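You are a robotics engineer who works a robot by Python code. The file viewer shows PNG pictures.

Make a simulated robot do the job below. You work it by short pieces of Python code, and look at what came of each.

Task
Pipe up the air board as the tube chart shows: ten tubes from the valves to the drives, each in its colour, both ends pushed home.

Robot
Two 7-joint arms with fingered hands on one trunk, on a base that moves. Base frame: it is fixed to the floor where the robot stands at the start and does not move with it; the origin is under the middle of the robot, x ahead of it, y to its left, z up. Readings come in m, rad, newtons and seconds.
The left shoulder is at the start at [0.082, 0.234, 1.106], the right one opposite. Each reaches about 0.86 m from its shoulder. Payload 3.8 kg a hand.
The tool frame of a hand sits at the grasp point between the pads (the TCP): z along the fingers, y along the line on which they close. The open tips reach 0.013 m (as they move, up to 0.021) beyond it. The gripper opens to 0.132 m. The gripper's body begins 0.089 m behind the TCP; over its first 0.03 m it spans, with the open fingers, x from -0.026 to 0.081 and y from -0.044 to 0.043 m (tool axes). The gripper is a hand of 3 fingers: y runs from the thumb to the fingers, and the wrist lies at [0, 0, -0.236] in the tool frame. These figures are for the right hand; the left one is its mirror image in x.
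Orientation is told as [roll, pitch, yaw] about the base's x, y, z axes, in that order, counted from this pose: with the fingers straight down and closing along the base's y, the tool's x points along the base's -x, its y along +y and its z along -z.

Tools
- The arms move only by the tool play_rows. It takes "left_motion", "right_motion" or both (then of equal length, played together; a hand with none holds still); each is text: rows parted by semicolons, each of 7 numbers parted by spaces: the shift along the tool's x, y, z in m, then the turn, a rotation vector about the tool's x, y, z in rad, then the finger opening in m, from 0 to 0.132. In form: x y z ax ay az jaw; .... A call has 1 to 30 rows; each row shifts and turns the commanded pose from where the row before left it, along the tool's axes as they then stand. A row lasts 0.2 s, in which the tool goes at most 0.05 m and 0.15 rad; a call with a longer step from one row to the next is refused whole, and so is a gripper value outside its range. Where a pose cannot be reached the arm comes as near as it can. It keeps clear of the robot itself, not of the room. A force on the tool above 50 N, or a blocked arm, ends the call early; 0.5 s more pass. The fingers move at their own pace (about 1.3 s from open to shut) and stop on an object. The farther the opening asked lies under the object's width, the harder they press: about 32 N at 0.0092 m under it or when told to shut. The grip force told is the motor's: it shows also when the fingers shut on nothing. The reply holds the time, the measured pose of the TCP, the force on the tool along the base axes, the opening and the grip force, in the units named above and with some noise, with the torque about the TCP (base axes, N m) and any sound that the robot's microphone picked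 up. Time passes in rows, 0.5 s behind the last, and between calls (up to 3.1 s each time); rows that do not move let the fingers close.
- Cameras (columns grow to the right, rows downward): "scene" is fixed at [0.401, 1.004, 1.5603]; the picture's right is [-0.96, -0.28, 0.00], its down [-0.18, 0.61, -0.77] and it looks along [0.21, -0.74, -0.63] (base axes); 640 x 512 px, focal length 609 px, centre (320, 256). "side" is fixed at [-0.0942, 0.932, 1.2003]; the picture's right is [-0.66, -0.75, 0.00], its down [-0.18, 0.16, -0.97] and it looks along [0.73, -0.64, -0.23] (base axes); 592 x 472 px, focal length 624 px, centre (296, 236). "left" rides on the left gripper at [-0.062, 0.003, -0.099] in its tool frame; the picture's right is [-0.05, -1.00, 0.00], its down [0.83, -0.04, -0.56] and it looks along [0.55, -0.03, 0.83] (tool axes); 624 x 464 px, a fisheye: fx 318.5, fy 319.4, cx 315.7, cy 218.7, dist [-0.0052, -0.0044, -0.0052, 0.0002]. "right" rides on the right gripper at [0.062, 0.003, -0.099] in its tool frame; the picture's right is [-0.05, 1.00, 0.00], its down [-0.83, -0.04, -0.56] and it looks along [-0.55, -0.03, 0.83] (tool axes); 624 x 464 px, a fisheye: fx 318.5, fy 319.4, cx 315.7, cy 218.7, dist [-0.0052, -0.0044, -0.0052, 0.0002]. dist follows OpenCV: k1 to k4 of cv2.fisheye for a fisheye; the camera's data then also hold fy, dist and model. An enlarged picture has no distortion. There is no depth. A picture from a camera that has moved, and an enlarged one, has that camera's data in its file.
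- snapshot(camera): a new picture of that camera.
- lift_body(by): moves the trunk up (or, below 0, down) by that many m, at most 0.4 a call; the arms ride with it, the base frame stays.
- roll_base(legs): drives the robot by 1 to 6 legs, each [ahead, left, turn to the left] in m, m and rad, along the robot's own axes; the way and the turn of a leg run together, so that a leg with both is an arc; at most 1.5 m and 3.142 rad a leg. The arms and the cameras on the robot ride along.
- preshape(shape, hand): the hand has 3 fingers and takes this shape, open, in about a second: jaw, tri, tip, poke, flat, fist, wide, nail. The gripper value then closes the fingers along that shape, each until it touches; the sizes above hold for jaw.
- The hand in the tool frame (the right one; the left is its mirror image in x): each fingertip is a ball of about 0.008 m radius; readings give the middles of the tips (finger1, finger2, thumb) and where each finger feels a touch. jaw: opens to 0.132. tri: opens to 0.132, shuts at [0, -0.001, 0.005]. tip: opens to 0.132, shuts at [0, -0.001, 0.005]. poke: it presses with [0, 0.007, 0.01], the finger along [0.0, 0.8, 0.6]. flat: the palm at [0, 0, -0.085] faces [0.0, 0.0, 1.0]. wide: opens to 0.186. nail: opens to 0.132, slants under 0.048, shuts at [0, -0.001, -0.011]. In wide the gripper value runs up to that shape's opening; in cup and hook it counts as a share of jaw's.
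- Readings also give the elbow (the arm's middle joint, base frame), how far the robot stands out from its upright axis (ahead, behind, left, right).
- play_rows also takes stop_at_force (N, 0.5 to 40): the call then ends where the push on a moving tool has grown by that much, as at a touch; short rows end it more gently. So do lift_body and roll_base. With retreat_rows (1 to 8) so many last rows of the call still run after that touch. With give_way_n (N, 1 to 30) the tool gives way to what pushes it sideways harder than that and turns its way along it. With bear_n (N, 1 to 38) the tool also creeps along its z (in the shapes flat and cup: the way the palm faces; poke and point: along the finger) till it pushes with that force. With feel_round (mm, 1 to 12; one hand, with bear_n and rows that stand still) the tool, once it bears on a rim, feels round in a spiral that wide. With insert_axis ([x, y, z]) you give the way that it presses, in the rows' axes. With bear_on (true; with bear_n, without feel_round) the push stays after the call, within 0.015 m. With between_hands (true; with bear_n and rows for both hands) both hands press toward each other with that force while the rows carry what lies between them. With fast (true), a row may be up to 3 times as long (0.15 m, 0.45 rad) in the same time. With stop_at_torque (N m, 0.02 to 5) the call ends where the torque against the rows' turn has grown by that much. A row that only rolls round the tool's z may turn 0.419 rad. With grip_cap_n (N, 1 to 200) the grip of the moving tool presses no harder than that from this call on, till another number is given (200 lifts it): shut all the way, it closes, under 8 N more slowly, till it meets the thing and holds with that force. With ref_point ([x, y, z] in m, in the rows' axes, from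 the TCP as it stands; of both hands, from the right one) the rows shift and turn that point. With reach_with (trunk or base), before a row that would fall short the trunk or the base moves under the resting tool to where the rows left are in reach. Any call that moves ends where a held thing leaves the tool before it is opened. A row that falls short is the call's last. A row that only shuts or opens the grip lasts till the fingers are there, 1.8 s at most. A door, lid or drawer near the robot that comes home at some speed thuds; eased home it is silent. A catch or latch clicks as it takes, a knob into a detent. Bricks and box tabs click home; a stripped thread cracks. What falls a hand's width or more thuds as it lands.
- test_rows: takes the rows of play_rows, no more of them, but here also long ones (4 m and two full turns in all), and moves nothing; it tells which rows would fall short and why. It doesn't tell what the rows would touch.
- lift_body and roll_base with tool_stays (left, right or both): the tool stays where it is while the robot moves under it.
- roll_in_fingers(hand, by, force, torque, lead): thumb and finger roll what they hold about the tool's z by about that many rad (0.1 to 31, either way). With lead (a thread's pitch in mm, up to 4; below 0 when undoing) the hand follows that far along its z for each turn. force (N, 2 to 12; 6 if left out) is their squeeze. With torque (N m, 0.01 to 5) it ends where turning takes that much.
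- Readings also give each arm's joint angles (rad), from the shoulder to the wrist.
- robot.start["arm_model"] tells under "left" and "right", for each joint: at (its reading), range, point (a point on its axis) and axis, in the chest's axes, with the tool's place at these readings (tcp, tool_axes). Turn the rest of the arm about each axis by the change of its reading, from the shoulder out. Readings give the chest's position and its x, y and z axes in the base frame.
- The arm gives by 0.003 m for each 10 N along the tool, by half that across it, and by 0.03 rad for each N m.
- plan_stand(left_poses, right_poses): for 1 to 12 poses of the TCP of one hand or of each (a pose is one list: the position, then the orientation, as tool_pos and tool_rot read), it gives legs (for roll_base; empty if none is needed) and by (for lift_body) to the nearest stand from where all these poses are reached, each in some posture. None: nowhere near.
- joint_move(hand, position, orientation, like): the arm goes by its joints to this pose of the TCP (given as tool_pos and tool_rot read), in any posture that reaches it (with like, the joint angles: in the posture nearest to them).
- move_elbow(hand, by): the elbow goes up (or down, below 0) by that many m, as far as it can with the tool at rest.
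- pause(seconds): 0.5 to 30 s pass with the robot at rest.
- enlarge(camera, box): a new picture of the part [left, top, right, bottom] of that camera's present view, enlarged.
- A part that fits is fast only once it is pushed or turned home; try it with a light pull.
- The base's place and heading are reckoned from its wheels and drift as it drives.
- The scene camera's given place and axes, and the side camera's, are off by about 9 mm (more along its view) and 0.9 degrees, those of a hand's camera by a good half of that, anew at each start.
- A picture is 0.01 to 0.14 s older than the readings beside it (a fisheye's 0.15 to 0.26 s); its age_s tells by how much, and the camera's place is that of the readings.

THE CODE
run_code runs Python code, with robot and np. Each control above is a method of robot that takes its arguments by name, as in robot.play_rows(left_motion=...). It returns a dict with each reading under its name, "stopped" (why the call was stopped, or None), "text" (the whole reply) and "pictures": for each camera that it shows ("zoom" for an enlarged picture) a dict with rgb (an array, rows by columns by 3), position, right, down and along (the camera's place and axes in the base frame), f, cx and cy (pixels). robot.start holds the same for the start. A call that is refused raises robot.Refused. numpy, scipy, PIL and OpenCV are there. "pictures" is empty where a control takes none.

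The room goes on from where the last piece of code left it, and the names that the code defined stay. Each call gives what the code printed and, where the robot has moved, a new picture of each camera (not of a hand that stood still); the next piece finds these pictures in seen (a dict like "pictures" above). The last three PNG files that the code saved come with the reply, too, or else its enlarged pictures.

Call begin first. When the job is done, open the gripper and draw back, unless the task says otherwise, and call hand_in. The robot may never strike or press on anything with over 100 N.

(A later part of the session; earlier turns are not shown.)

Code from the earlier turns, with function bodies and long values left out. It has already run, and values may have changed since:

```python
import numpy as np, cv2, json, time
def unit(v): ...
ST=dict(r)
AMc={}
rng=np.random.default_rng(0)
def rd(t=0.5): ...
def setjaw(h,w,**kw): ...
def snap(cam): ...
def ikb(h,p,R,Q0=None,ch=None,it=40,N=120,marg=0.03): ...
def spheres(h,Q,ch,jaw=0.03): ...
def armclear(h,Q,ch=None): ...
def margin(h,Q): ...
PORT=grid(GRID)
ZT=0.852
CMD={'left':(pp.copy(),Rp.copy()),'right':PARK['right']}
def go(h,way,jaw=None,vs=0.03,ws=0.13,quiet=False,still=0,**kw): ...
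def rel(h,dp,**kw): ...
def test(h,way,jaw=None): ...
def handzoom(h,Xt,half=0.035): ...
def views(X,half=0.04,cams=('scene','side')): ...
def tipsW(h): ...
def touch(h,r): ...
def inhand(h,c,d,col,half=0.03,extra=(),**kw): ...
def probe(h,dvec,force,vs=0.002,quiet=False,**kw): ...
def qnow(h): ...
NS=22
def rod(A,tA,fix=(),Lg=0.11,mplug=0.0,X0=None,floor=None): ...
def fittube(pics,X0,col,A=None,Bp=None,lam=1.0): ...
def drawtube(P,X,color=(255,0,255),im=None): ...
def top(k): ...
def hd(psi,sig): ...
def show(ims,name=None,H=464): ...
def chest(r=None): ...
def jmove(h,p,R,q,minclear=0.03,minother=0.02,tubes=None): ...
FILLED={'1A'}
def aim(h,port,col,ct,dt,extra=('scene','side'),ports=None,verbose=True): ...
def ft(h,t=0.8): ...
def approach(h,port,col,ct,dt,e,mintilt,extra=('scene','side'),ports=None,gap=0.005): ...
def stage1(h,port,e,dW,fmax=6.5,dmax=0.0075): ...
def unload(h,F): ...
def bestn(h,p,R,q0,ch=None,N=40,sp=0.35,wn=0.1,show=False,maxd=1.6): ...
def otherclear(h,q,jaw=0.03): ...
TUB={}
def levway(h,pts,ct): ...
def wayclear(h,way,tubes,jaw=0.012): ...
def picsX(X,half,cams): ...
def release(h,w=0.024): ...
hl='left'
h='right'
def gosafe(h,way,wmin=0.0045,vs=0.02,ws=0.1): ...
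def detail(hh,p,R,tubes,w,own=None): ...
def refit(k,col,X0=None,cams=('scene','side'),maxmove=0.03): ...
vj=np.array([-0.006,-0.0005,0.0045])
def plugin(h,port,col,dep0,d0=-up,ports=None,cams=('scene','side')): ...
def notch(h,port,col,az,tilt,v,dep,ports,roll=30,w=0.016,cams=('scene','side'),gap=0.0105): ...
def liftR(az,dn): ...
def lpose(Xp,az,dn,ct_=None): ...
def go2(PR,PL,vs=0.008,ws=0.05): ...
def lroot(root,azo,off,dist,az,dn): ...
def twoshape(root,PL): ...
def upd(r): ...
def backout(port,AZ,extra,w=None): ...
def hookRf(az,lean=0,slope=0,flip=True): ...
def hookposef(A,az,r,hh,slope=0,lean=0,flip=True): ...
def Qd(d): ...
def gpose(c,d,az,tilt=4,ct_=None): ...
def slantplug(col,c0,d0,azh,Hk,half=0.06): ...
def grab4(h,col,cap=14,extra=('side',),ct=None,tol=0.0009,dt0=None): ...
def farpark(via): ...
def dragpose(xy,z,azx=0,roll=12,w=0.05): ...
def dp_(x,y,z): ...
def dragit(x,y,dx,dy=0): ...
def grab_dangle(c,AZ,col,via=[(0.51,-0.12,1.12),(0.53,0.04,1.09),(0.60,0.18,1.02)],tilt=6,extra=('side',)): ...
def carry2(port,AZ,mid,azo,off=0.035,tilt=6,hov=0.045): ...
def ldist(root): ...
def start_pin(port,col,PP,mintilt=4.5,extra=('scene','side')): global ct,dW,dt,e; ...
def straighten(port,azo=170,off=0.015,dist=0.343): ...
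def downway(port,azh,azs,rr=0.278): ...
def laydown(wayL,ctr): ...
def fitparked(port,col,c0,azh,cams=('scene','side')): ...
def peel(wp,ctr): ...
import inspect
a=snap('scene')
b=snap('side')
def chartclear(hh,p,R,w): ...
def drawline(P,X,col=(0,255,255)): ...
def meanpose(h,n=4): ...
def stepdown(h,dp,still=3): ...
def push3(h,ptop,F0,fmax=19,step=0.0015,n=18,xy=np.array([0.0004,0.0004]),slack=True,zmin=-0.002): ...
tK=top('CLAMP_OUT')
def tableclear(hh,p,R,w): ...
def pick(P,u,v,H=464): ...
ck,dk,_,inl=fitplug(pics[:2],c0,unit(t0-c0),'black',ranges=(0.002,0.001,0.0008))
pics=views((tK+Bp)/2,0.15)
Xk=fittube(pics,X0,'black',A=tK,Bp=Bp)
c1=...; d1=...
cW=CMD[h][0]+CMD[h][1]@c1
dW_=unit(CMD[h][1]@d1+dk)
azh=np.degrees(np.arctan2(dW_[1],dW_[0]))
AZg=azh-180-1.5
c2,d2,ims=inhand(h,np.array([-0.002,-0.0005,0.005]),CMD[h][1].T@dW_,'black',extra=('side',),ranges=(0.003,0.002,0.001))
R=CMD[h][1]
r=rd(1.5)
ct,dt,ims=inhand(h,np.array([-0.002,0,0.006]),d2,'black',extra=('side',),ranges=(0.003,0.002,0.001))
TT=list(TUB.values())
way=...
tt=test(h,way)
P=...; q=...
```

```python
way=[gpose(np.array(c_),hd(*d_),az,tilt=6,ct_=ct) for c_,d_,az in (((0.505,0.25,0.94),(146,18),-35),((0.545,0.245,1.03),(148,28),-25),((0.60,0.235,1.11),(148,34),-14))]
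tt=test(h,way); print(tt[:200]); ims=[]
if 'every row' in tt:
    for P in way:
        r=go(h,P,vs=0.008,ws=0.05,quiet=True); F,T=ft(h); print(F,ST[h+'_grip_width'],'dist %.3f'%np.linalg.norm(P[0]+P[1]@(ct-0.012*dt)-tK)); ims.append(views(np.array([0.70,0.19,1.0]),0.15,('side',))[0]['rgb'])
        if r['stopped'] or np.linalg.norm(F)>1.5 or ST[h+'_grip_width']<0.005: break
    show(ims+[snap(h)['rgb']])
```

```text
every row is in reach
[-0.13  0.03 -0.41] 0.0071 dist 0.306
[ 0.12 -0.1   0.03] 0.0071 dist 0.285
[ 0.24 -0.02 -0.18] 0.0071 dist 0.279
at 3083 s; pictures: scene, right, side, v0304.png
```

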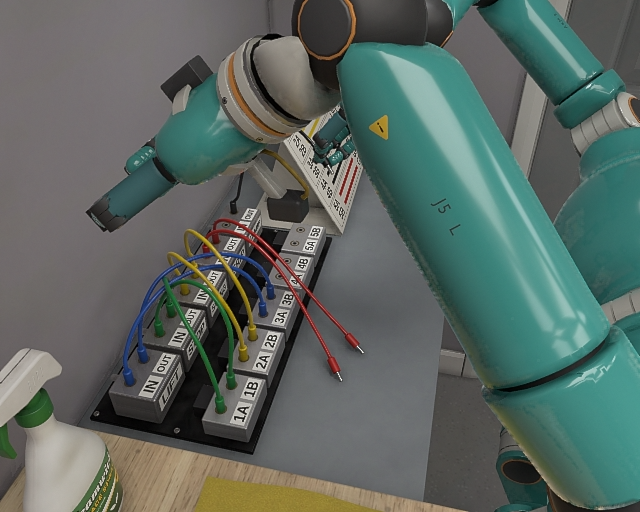

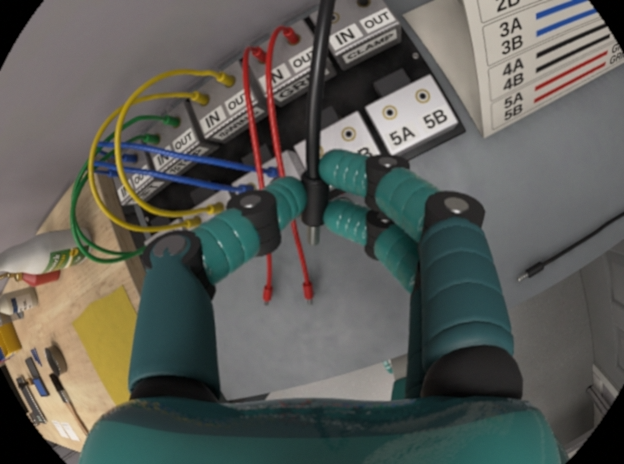

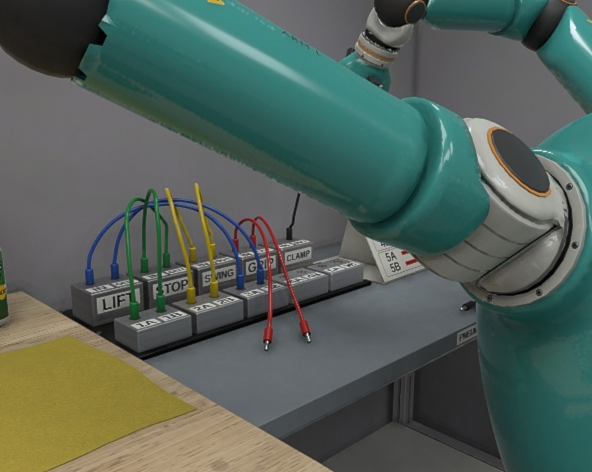

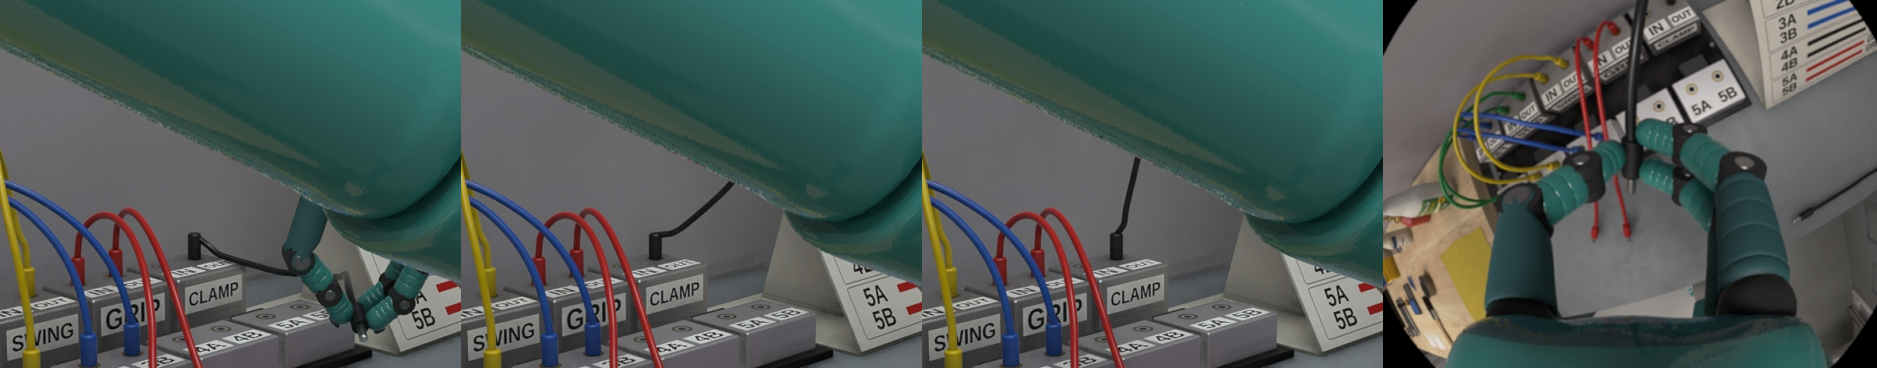

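```python
POI=np.array([[x,y,z] for x in (0.55,0.67,0.80) for y in (0.14,0.27) for z in (0.9,1.0,1.08)])
def occl(Q):
    Xs,rs,nh=spheres(hl,np.array(Q),chest(),0.02); out=[]
    for cm in ('scene','side'):
        o=np.array(a['position'] if cm=='scene' else b['position']); D=POI-o; L=np.linalg.norm(D,axis=1); D=D/L[:,None]
        V=Xs-o; t=np.einsum('nsk,pk->nsp',V,D); dd=np.sqrt(np.maximum((V**2).sum(-1)[...,None]-t**2,0))-rs[None,:,None]
        out.append((dd.min(1)<0.005).mean(1))
    return np.array(out).T
a=snap('scene'); b=snap('side')
print('now',occl([qnow(hl)]))
m=AMc[hl]; res=[]
for x,y,z,az,dn in [(x,y,z,az,dn) for x in (0.55,0.65,0.75) for y in (0.35,0.45,0.55) for z in (1.4,1.5,1.6) for az in (-20,) for dn in (0,25)]:
    P=lpose([x,y,z],az,dn); Q,ok=ikb(hl,P[0],P[1],Q0=np.clip(np.array([2.4,0.9,-1.1,1.5,0.9,-1.3,-0.5])+rng.normal(0,0.35,(12,7)),m['lo'],m['hi'])); Q=Q[ok]
    if not len(Q): continue
    oc=occl(Q); s=oc.sum(1)-0.2*np.minimum(margin(hl,Q),0.3); i=s.argmin(); res.append((s[i],(x,y,z,az,dn),Q[i],oc[i]))
res.sort(key=lambda t:t[0])
for s,k,q,oc in res[:8]: print(k,np.round(q,2),np.round(oc,2),round(otherclear(hl,q),3),np.round(armclear(hl,q)[0],3))
```

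```text
now [[0.5    0.6111]]
(0.75, 0.35, 1.5, -20, 25) [ 2.78  0.57 -0.68  0.36  1.04 -1.43 -1.5 ] [0.   0.06] 0.155 0.101
(0.75, 0.35, 1.6, -20, 0) [ 2.84  0.74 -1.21  0.59  1.42 -0.94 -1.3 ] [0.   0.06] 0.194 0.126
(0.75, 0.45, 1.5, -20, 25) [ 2.78  0.83 -1.06  0.5   1.46 -1.41 -1.56] [0.   0.11] 0.232 0.146
(0.75, 0.45, 1.6, -20, 0) [ 2.85  0.94 -1.33  0.65  1.65 -0.93 -1.46] [0.   0.11] 0.261 0.16
(0.65, 0.35, 1.5, -20, 25) [ 2.89  0.94 -1.24  1.06  1.57 -1.44 -1.05] [0.   0.11] 0.173 0.159
(0.55, 0.35, 1.6, -20, 0) [ 2.91  1.03 -0.99  1.37  1.23 -1.4  -0.82] [0.   0.11] 0.201 0.174
(0.65, 0.35, 1.6, -20, 0) [ 2.93  0.98 -1.26  1.12  1.35 -1.1  -0.95] [0.   0.11] 0.212 0.165
(0.55, 0.35, 1.5, -20, 25) [ 2.94  1.04 -1.09  1.35  1.56 -1.63 -0.84] [0.   0.11] 0.148 0.174
at 3083 s; pictures: none, as the robot has not moved
```

```python
s,k,q,oc=[r_ for r_ in res if r_[1]==(0.75,0.35,1.6,-20,0)][0]; P=lpose(k[:3],*k[3:]); HIGHL=(P,q)
r=jmove(hl,*P,q,tubes=TT); rd()
cP=CMD[h][0]+CMD[h][1]@ct; dP=CMD[h][1]@dt
X0=rod(tK,hd(170,-60),[(NS,cP-0.012*dP,dP)],X0=np.array([tK+(cP-tK)*s+[0.05*np.sin(np.pi*s),0,0.05*np.sin(np.pi*s)] for s in np.linspace(0,1,NS+1)]))
pics=views(X0[11]-[0,0,0.05],0.16); Xk=fittube(pics,X0,'black',A=tK,Bp=cP-0.012*dP); print(np.round(Xk[[0,1,2,3,4,6,9,12,15,18,21,23]],3))
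show([drawtube(P,Xk) for P in pics]+[P['rgb'] for P in views(tK+[0,0,0.015],0.04)])
```

```text
code80:15: UserWarning: Gimbal lock detected. Setting third angle to zero since it is not possible to uniquely determine all angles.
  r=jm(h,p,R,q); CMD[h]=(np.array(p,float),R) if not r['stopped'] else pose(h)
jmove left 0.099 wall 0.194 stopped None [2.847, 0.719, -1.196, 0.552, 1.41, -0.949, -1.323] err [-1.2 -0.7  0.6]
Traceback (most recent call last):
  File "code437", line 5, in <module>
    pics=views(X0[11]-[0,0,0.05],0.16); Xk=fittube(pics,X0,'black',A=tK,Bp=cP-0.012*dP); print(np.round(Xk[[0,1,2,3,4,6,9,12,15,18,21,23]],3))
                                                                                                        ~~^^^^^^^^^^^^^^^^^^^^^^^^^^^^^^^^
IndexError: index 23 is out of bounds for axis 0 with size 23
at 3086 s; pictures: scene, left, side, 5076_zoom.png, 5077_zoom.png
```

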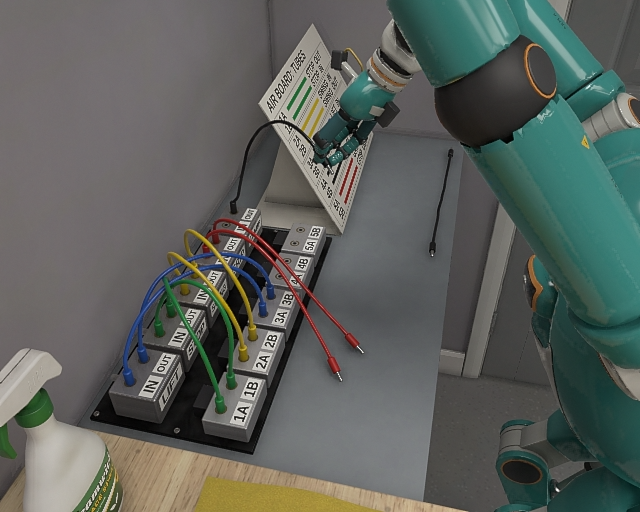

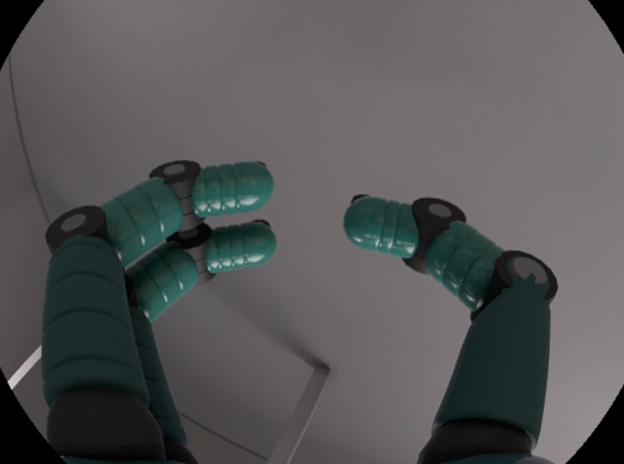

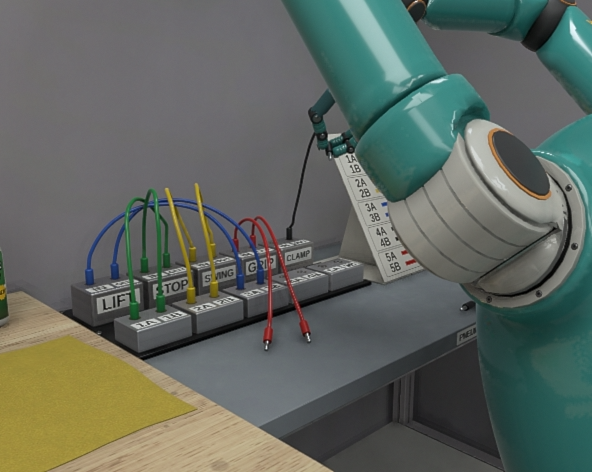

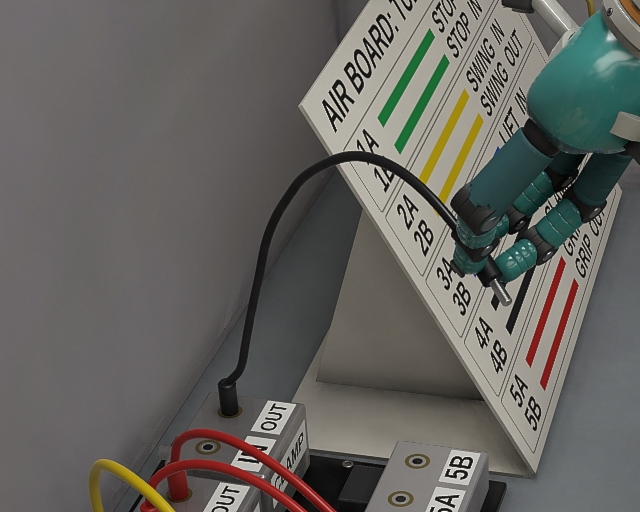

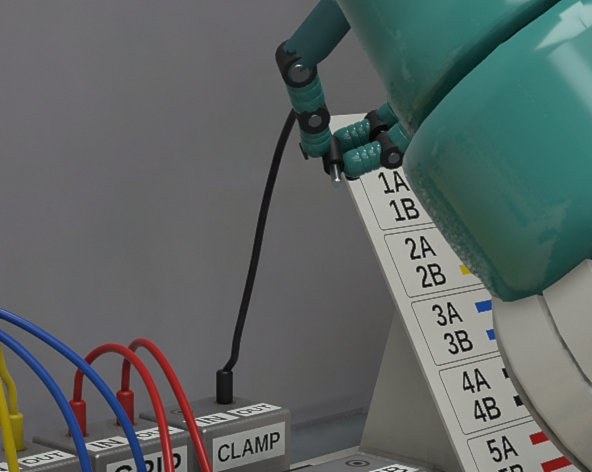

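```python
PV=PORT['4A']; T_={k:TUB[k] for k in ('r_2','r_1','b_b')}
_=refit('r_2','red'); T_['r_2']=TUB['r_2']; print(np.round(TUB['r_2'][8:17],3))
for AZ in (22,32):
    way=[gpose(np.array(c_),hd(*d_),az,tilt=6,ct_=ct) for c_,d_,az in (((0.63,0.24,1.05),(145,56),2),((0.655,0.245,0.985),(140,78),AZ-6))]+levway(h,[([0.668,0.252,0.942],AZ,6),(PV+[0,0,0.038],AZ,6)],ct)
    print(AZ); wayclear(h,way,list(T_.values()),jaw=0.008); print(test(h,way)[:200]); q=qnow(h)
    for P in way: q=bestn(h,*P,q,show=True)
    print(detail(h,*way[-1],T_,0.008))
```

```text
r_2 moved 0.3
[[0.704 0.274 0.974]
 [0.69  0.28  0.969]
 [0.677 0.286 0.964]
 [0.664 0.291 0.957]
 [0.651 0.297 0.95 ]
 [0.639 0.303 0.942]
 [0.627 0.308 0.934]
 [0.615 0.314 0.925]
 [0.603 0.319 0.917]]
22
room 0.128 tubes [0.097 0.102 0.12 ]
room 0.072 tubes [0.036 0.049 0.074]
room 0.031 tubes [0.013 0.035 0.047]
room 0.019 tubes [-0.     0.023  0.031]
every row is in reach
[ 2.37  1.02 -1.51  2.29  0.91 -1.42 -2.55] marg 0.22 arm 0.102 all 0.125
[ 2.14  0.98 -1.79  2.36  0.1  -1.42 -2.55] marg 0.15 arm 0.147 all 0.071
[ 2.1   0.9  -2.01  2.26 -0.23 -1.41 -2.54] marg 0.25 arm 0.077 all 0.031
[ 2.09  0.82 -2.01  2.22 -0.22 -1.45 -2.53] marg 0.30 arm 0.065 all 0.019
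r_2 Tmid -0 | r_1 Tmid 23 | b_b Tmid 31 | valves F2mid 19
32
room 0.128 tubes [0.097 0.102 0.12 ]
room 0.071 tubes [0.038 0.051 0.076]
room 0.031 tubes [0.019 0.04  0.053]
room 0.019 tubes [0.005 0.028 0.033]
every row is in reach
[ 2.35  1.02 -1.5   2.29  0.91 -1.44 -2.56] marg 0.22 arm 0.102 all 0.125
[ 2.08  1.12 -1.8   2.37 -0.08 -1.16 -2.56] marg 0.14 arm 0.140 all 0.070
[ 2.03  1.05 -1.96  2.25 -0.41 -1.13 -2.56] marg 0.27 arm 0.077 all 0.031
[ 2.01  0.97 -1.96  2.21 -0.41 -1.17 -2.56] marg 0.30 arm 0.065 all 0.019
r_2 Tmid 5 | r_1 Tmid 28 | b_b Ttip 33 | valves F2mid 19
at 3086 s; pictures: scene, side, 5079_zoom.png, 5080_zoom.png
```

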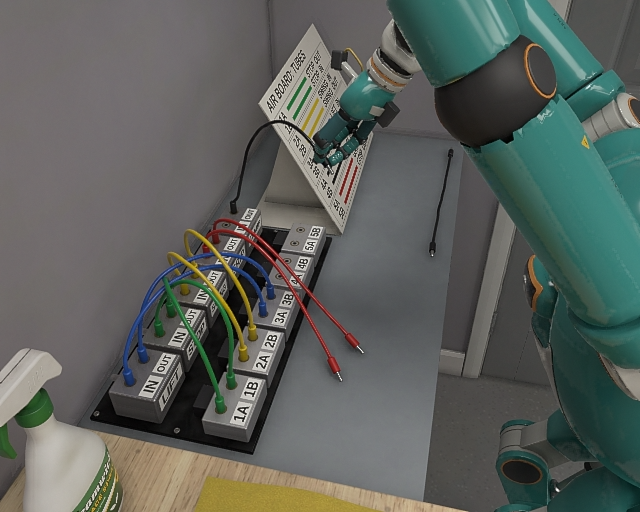

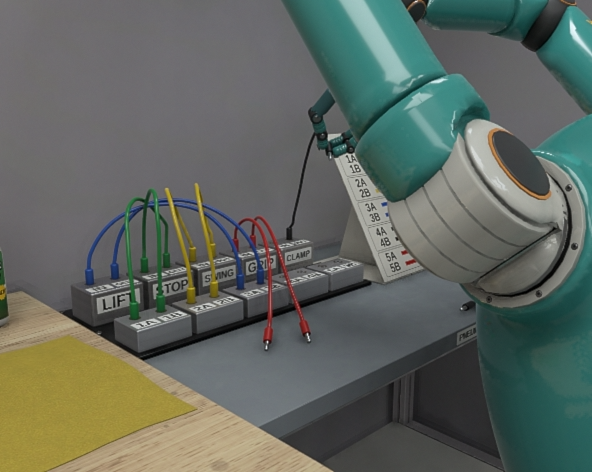

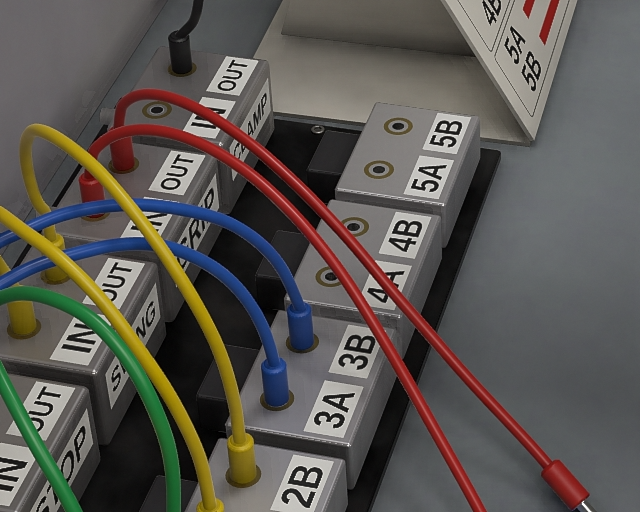

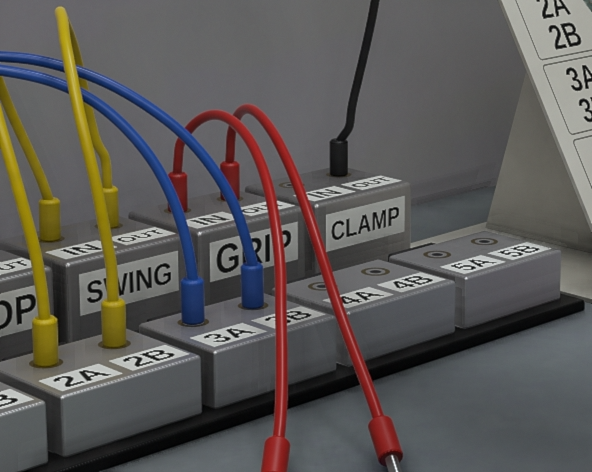

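```python
AZ=30
way=[gpose(np.array(c_),hd(*d_),az,tilt=6,ct_=ct) for c_,d_,az in (((0.63,0.24,1.05),(145,56),2),((0.655,0.245,0.985),(140,78),AZ-8))]+levway(h,[([0.668,0.252,0.942],AZ,6),(PV+[0,-0.001,0.038],AZ,6)],ct)
if 'every row' in test(h,way):
    ok=gosafe(h,way,wmin=0.004,vs=0.007,ws=0.05); rd(); print(ft(h)[0])
    PP=['4A','4B','CLAMP_IN','5A']
    ct,dt,e,dW,im2=aim(h,'4A','black',ct,dt,ports=PP); show(im2)
```

```text
7.3 7.3 7.3 7.3 
[0.22 0.15 0.08]
locate [('4A', 0.92), ('CLAMP_IN', 0.91)] dp [-0.7  0.9  1.6] dr [ 0.03  0.01 -0.18] res 0.04
ct [-3.7  1.2  7.4] dt [-0.987 -0.097  0.131] tip-port [-0.2  1.8 12.5] d [-0.022  0.1   -0.995] inl 67
at 3096 s; pictures: scene, right, left, side, v0305.png
```

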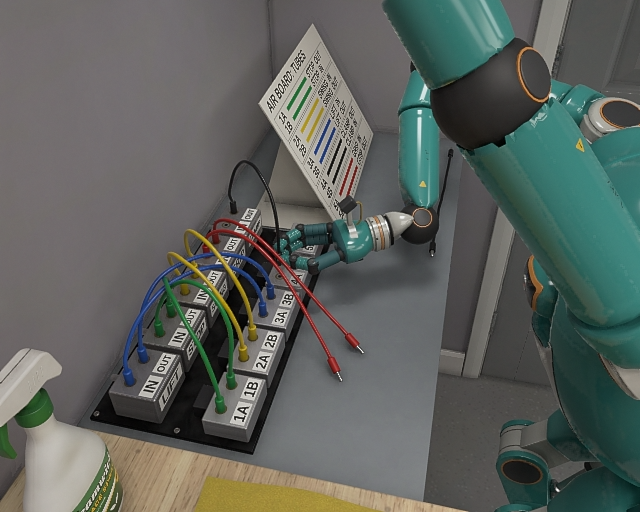

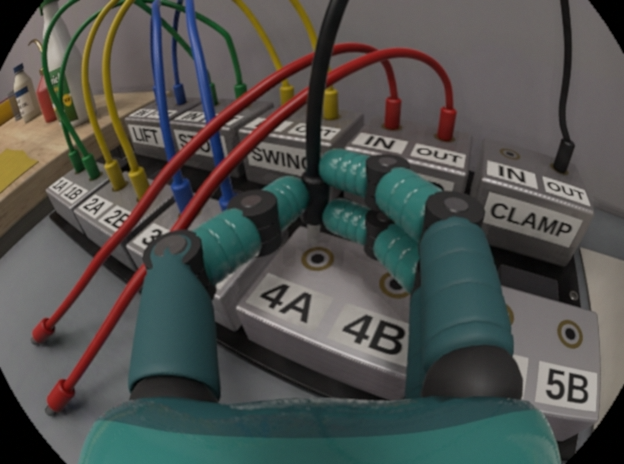

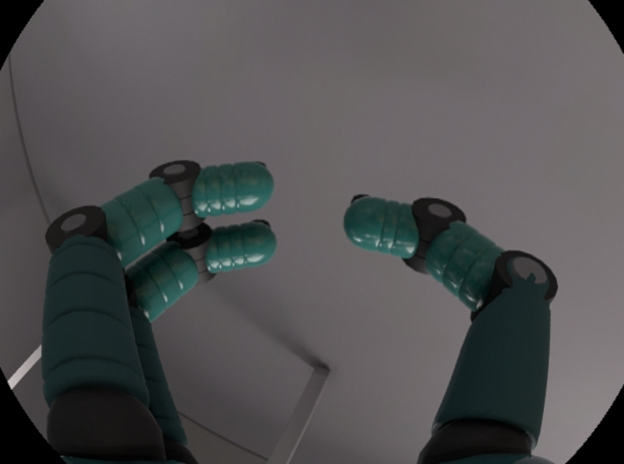

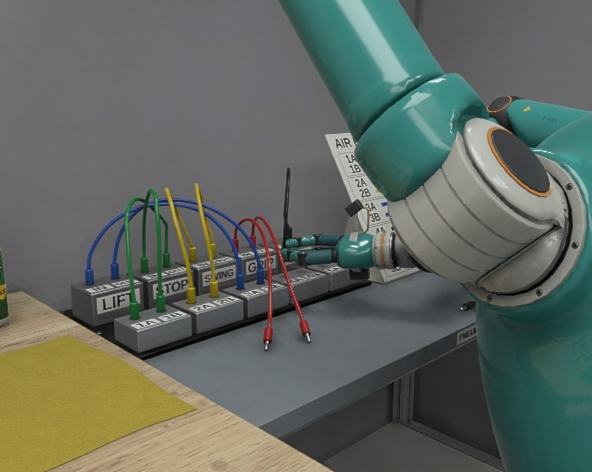

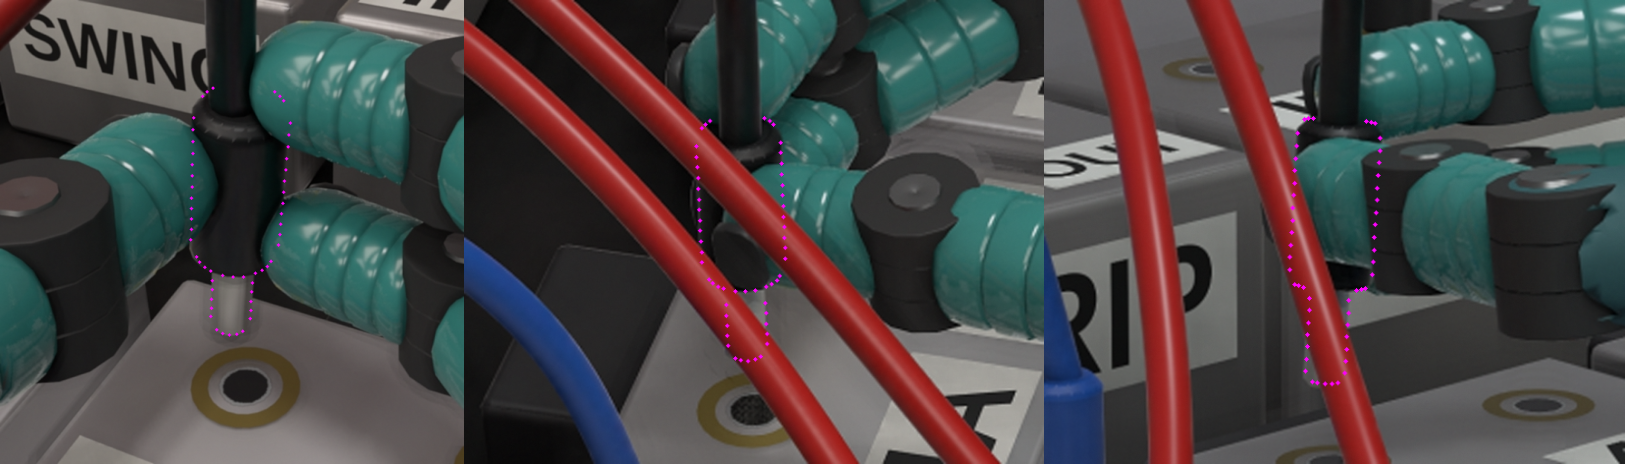

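```python
ct,dt,e,dW,ims,jump=approach(h,'4A','black',ct,dt,e,4.0,ports=PP); F=None
if jump<0.0015 and np.linalg.norm(e[:2])<0.002:
    dep,F=stage1(h,'4A',e,dW,fmax=6.5,dmax=0.008)
    ct,dt,e,dW,im2=aim(h,'4A','black',ct,dt,ports=PP); ims=ims[:1]+im2
show(ims)
```

```text
locate [('4A', 0.81), ('CLAMP_IN', 0.89)] dp [-0.6 -0.1  2.1] dr [-0.04 -0.07 -0.05] res 0.02
ct [-3.6  1.2  7.6] dt [-0.987 -0.104  0.119] tip-port [ 0.1 -0.6  4.6] d [-0.01   0.003 -1.   ] inl 69
in-hand tip change 0.3 mm
0.2/0.2 F[0.2, 0.1, -0.5] T0.06 w7.2
1.4/1.4 F[-0.5, -0.4, -0.1] T0.03 w7.2
2.6/2.1 F[-0.7, -0.3, 0.9] T0.04 w7.3
3.8/3.8 F[-0.7, -0.5, 0.0] T0.04 w7.3
5.0/4.4 F[-1.2, -0.5, 1.1] T0.06 w7.3
6.2/4.5 F[-0.8, -0.4, 2.8] T0.05 w7.3
7.4/5.5 F[-0.7, -0.5, 3.2] T0.07 w7.3
8.6/7.0 F[-0.9, -0.5, 2.6] T0.04 w7.3
9.8/7.8 F[-1.0, -0.9, 3.4] T0.09 w7.3
11.0/8.8 F[-0.6, -1.0, 3.8] T0.07 w7.3
locate [('CLAMP_IN', 0.9)] dp [0.4 0.2 0.4] dr [-0.02 -0.03  0.01] res 0.01
ct [-3.4  1.4  7.6] dt [-0.983 -0.104  0.15 ] tip-port [ 0.1  0.2 -8.8] d [ 0.018  0.016 -1.   ] inl 57
at 3111 s; pictures: scene, right, left, side, v0306.png
```

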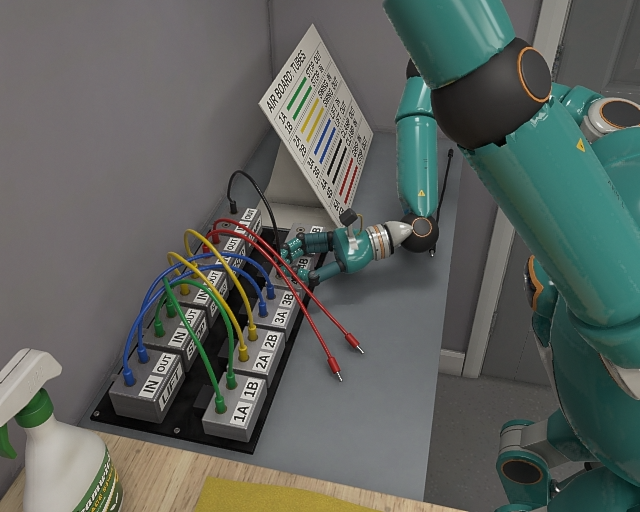

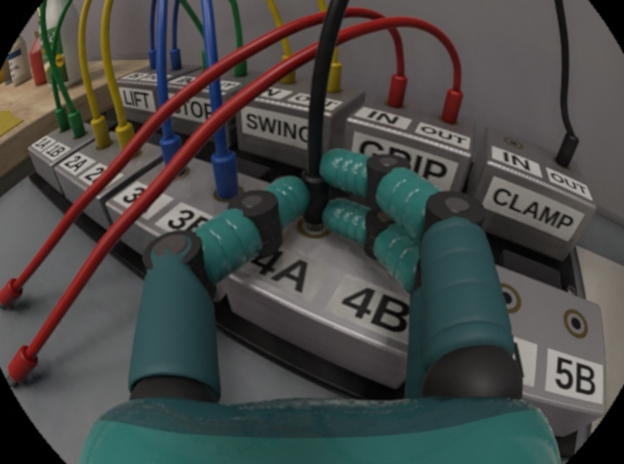

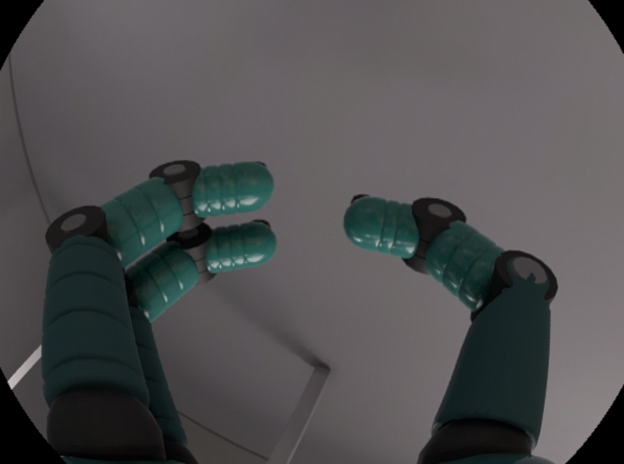

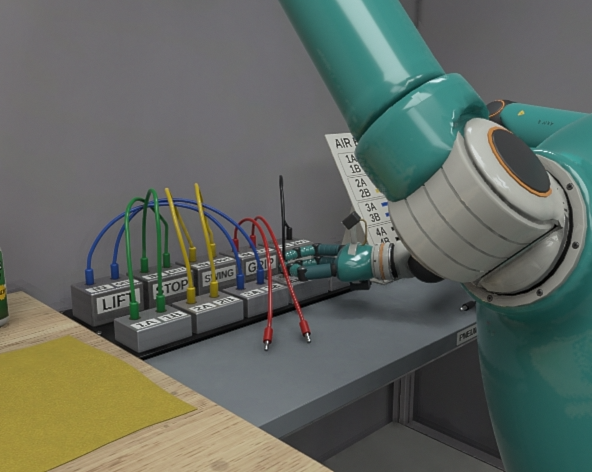

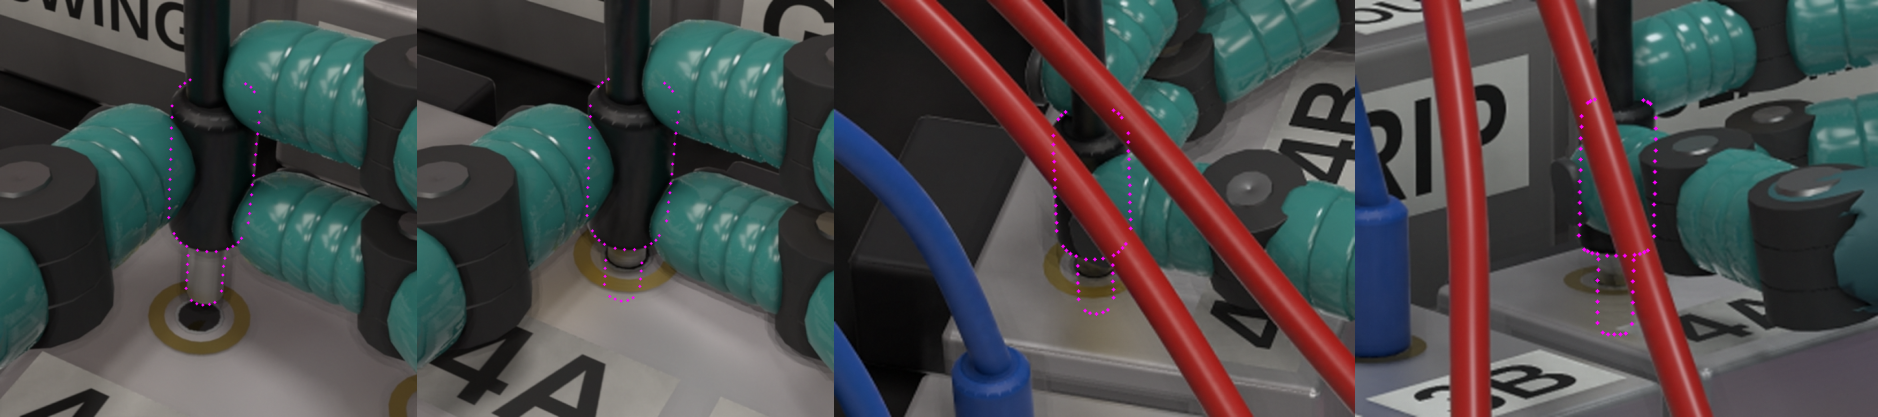

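```python
unload(h,F); PN=['CLAMP_IN','4B','5A','5B']
ptop,ims=notch(h,'4A','black',AZ,10,vj,-e[2],PN,gap=0.0095); print(ptop); show(ims)
Xv=np.array([PORT['4A']+[0,0,z] for z in np.arange(0,0.09,0.01)]); rd()
pics=picsX(top('4A')+[0,0,0.02],0.04,('scene','side','right')); print(np.round(tipsW(h),4))
show([drawline(P,np.vstack([Xv,tipsW(h)])) for P in pics],H=500)
```

```text
F [ 0.16 -0.04  0.02]
4A depth 9.0 lean [0.5 1. ] inl 65
notch error [ 0.  -0.9 -0.8]
[0.6673 0.2708 0.9209]
[[0.6723 0.2681 0.9532]
 [0.6755 0.2556 0.9331]
 [0.6565 0.2847 0.9269]]
at 3118 s; pictures: scene, right, left, side, v0307.png, v0308.png
```

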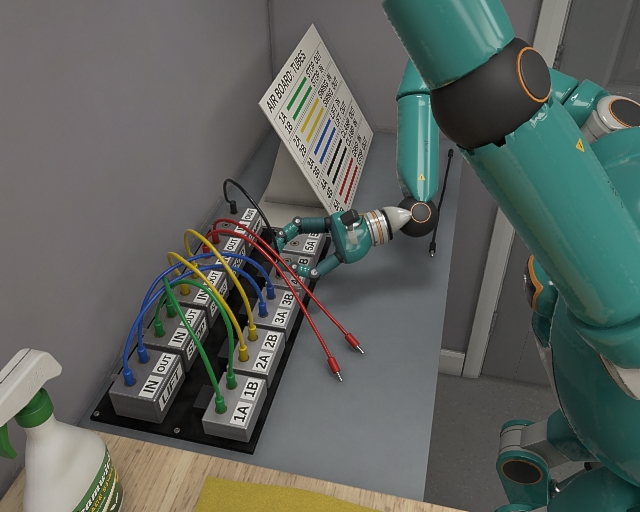

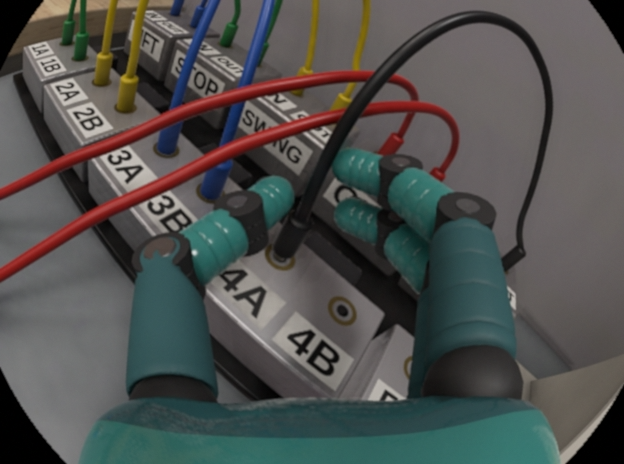

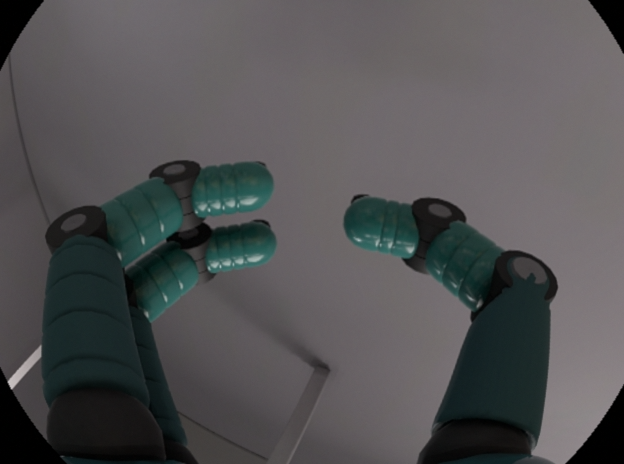

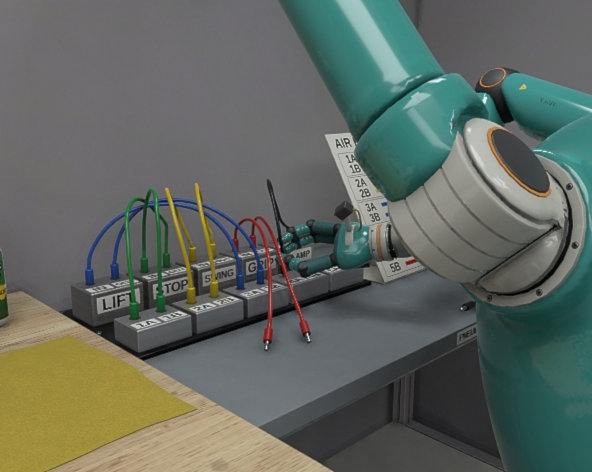

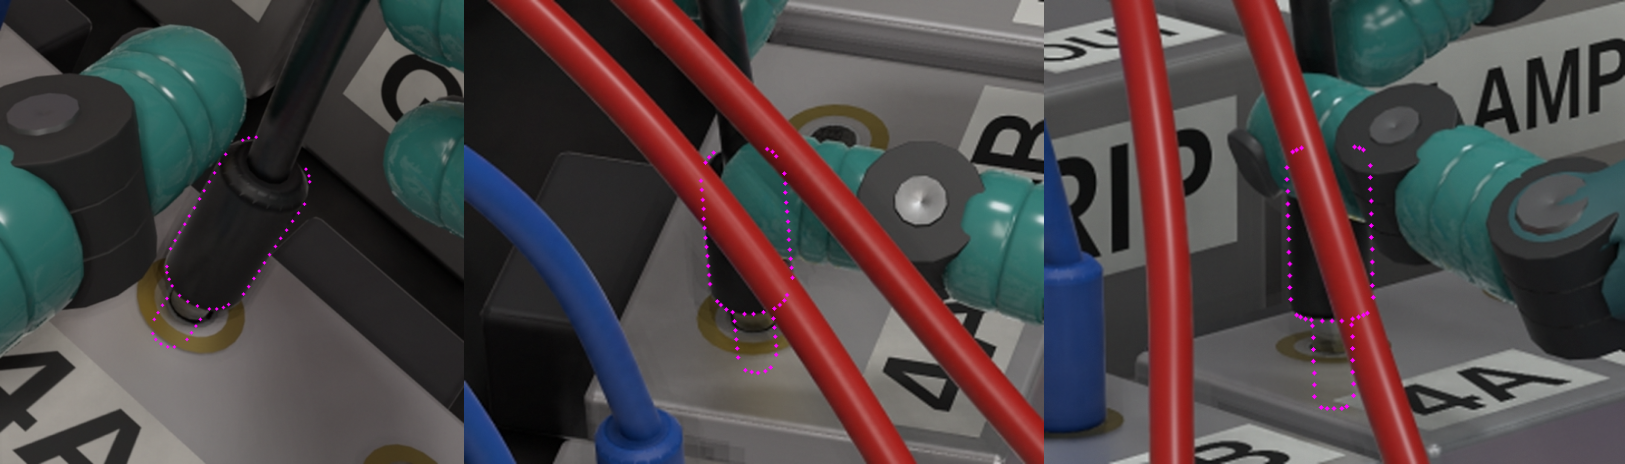

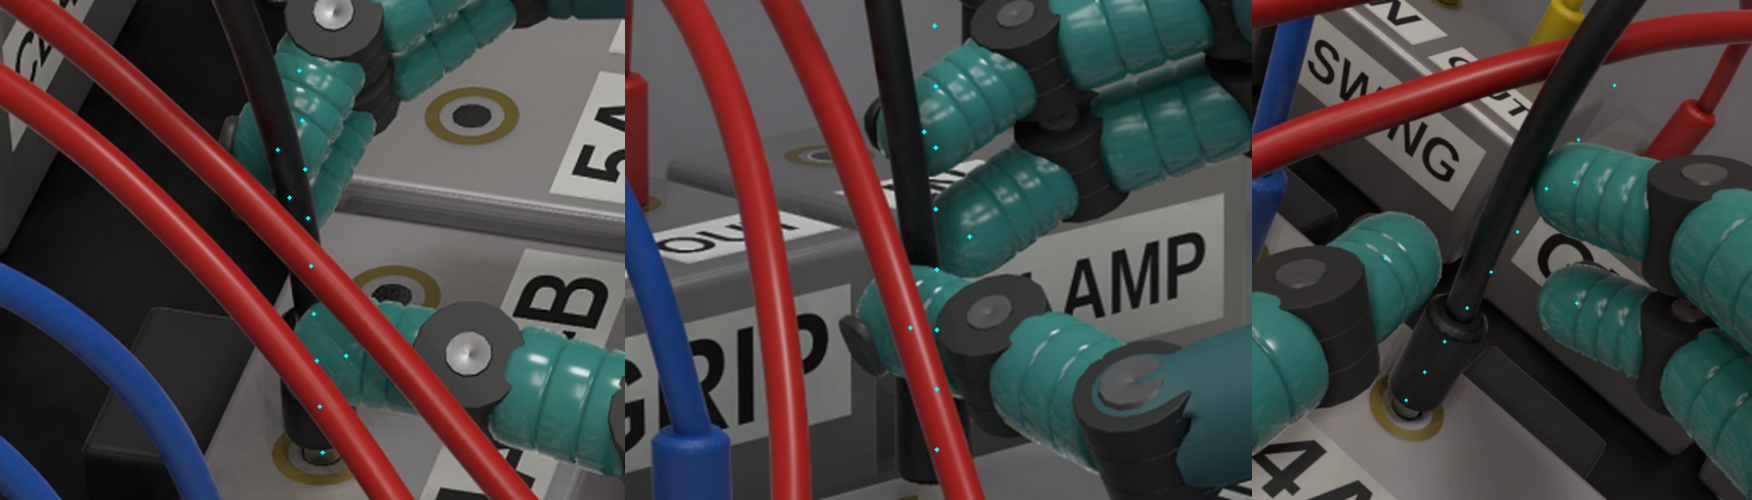

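```python
rel(h,hd(AZ,0)*0.0008+[0,0,-0.0015],vs=0.002,quiet=True); F0,T0=ft(h)
setjaw(h,0.0,grip_cap_n=14); p,R=meanpose(h,3); print('notch-ptop',np.round((p+R@vj-ptop)*1e3,1),ST[h+'_grip_width'],ft(h)[0]); print(np.round(tipsW(h),4))
show([handzoom(h,vj,0.03)['rgb']]+[P['rgb'] for P in views(top('4A')+[0,0,0.01],0.03)])
```

```text
notch-ptop [0.4 0.  6.9] 0.0 [-1.14  0.09 -0.25]
[[0.671  0.2741 0.9477]
 [0.6728 0.2633 0.9254]
 [0.6615 0.2817 0.9266]]
at 3123 s; pictures: scene, right, side, v0309.png
```

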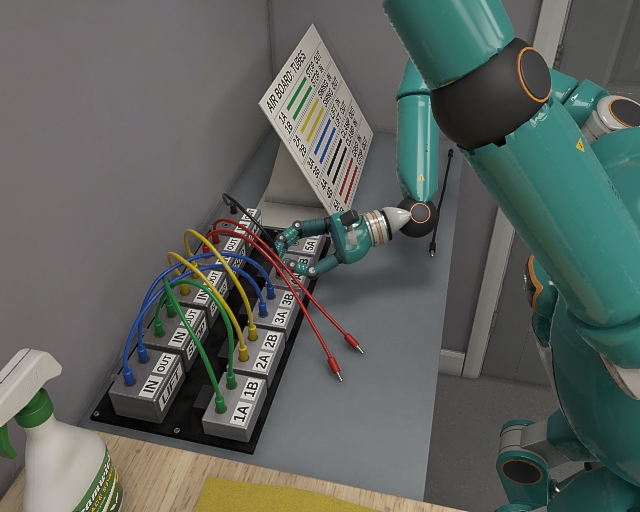

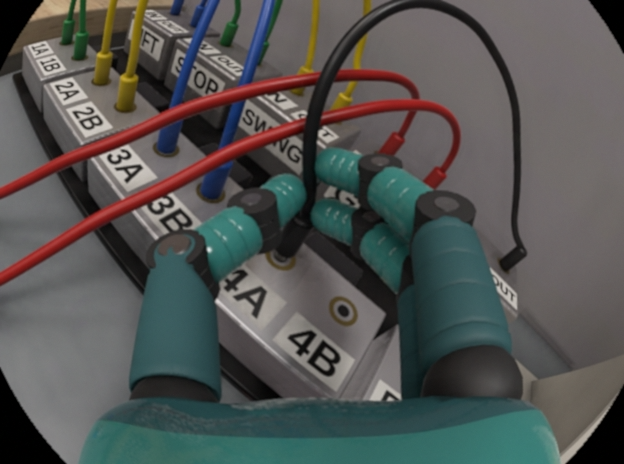

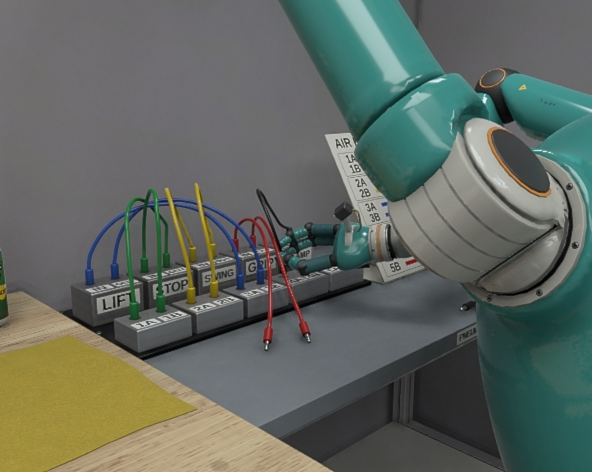

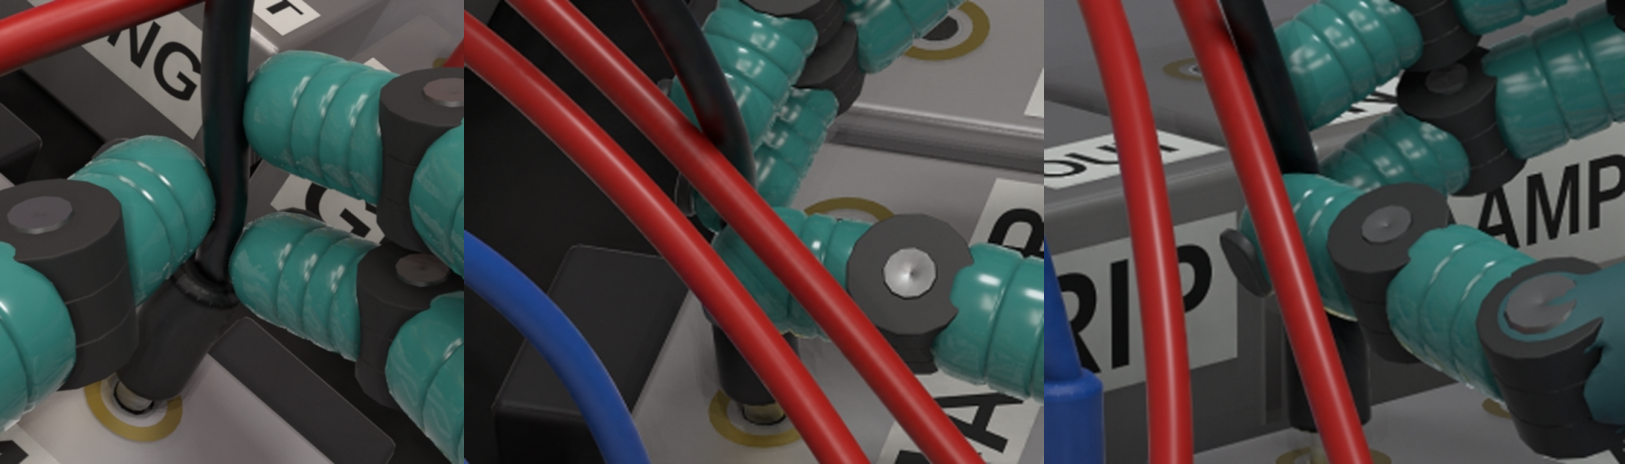

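```python
sn=push3(h,ptop,F0,xy=np.array([0.0,0.0]),zmin=-0.005); print(sn,ft(h)[0]); print(np.round(tipsW(h),4))
if sn:
    release(h,0.02); FILLED.add('4A'); c,d,pt_,pt,Rt,ims=plugin(h,'4A','black',0.0143,ports=PN); show(ims)
else: show([handzoom(h,vj,0.03)['rgb']]+[P['rgb'] for P in views(top('4A')+[0,0,0.01],0.03)])
```

```text
[-0.4 -0.3  7.2] [-1.2  0.4  1.9] w0.0 L-0.0 
[ 0.  -0.1  6.9] [-1.  -0.4  3.4] w0.0 L0.0 
[-0.1 -0.1  6.7] [-1.6 -0.5  4.3] w0.0 L0.2 
[0.4 0.9 5.3] [-1.1 -0.4  6.4] w0.0 L0.2 
[0.4 1.1 4.8] [-1.5 -0.8  8.4] w0.0 L-0.0 
[0.5 1.5 5.1] [-1.9 -0.6 10.7] w0.0 L-0.4 
[0.6 1.3 5. ] [-2.1 -0.2 11.7] w0.0 L-0.4 
[0.4 0.7 4.8] [-2.1 -0.4 12.2] w0.0 L-0.1 
[ 1.3 -0.7  2.7] [-2.  -0.1 14.1] w0.0 L-0.0 
SOUND ['heard: snap']
[-0.6 -0.1 -0.6] [-1.7  0.5  9.5] w0.0 L0.1 ['heard: snap']
lat [-0.5 -1.3]
True [-0.87  0.44  9.45]
[[0.6688 0.2748 0.9399]
 [0.6729 0.2625 0.919 ]
 [0.662  0.2811 0.92  ]]
right at [0.662  0.2699 0.9248] cmd-meas [ 1.1  0.6 -7.6] 1.2deg F [-2.1, 0.2, 13.2] w 0.0 g 14.2 q [ 2.22  0.84 -2.19  2.2  -0.31 -1.26 -2.89]
home push [-1.69 -0.08 13.37]
4A depth 14.9 lean [ 0.8 -0.3] inl 63
at 3138 s; pictures: scene, right, side, v0310.png
```

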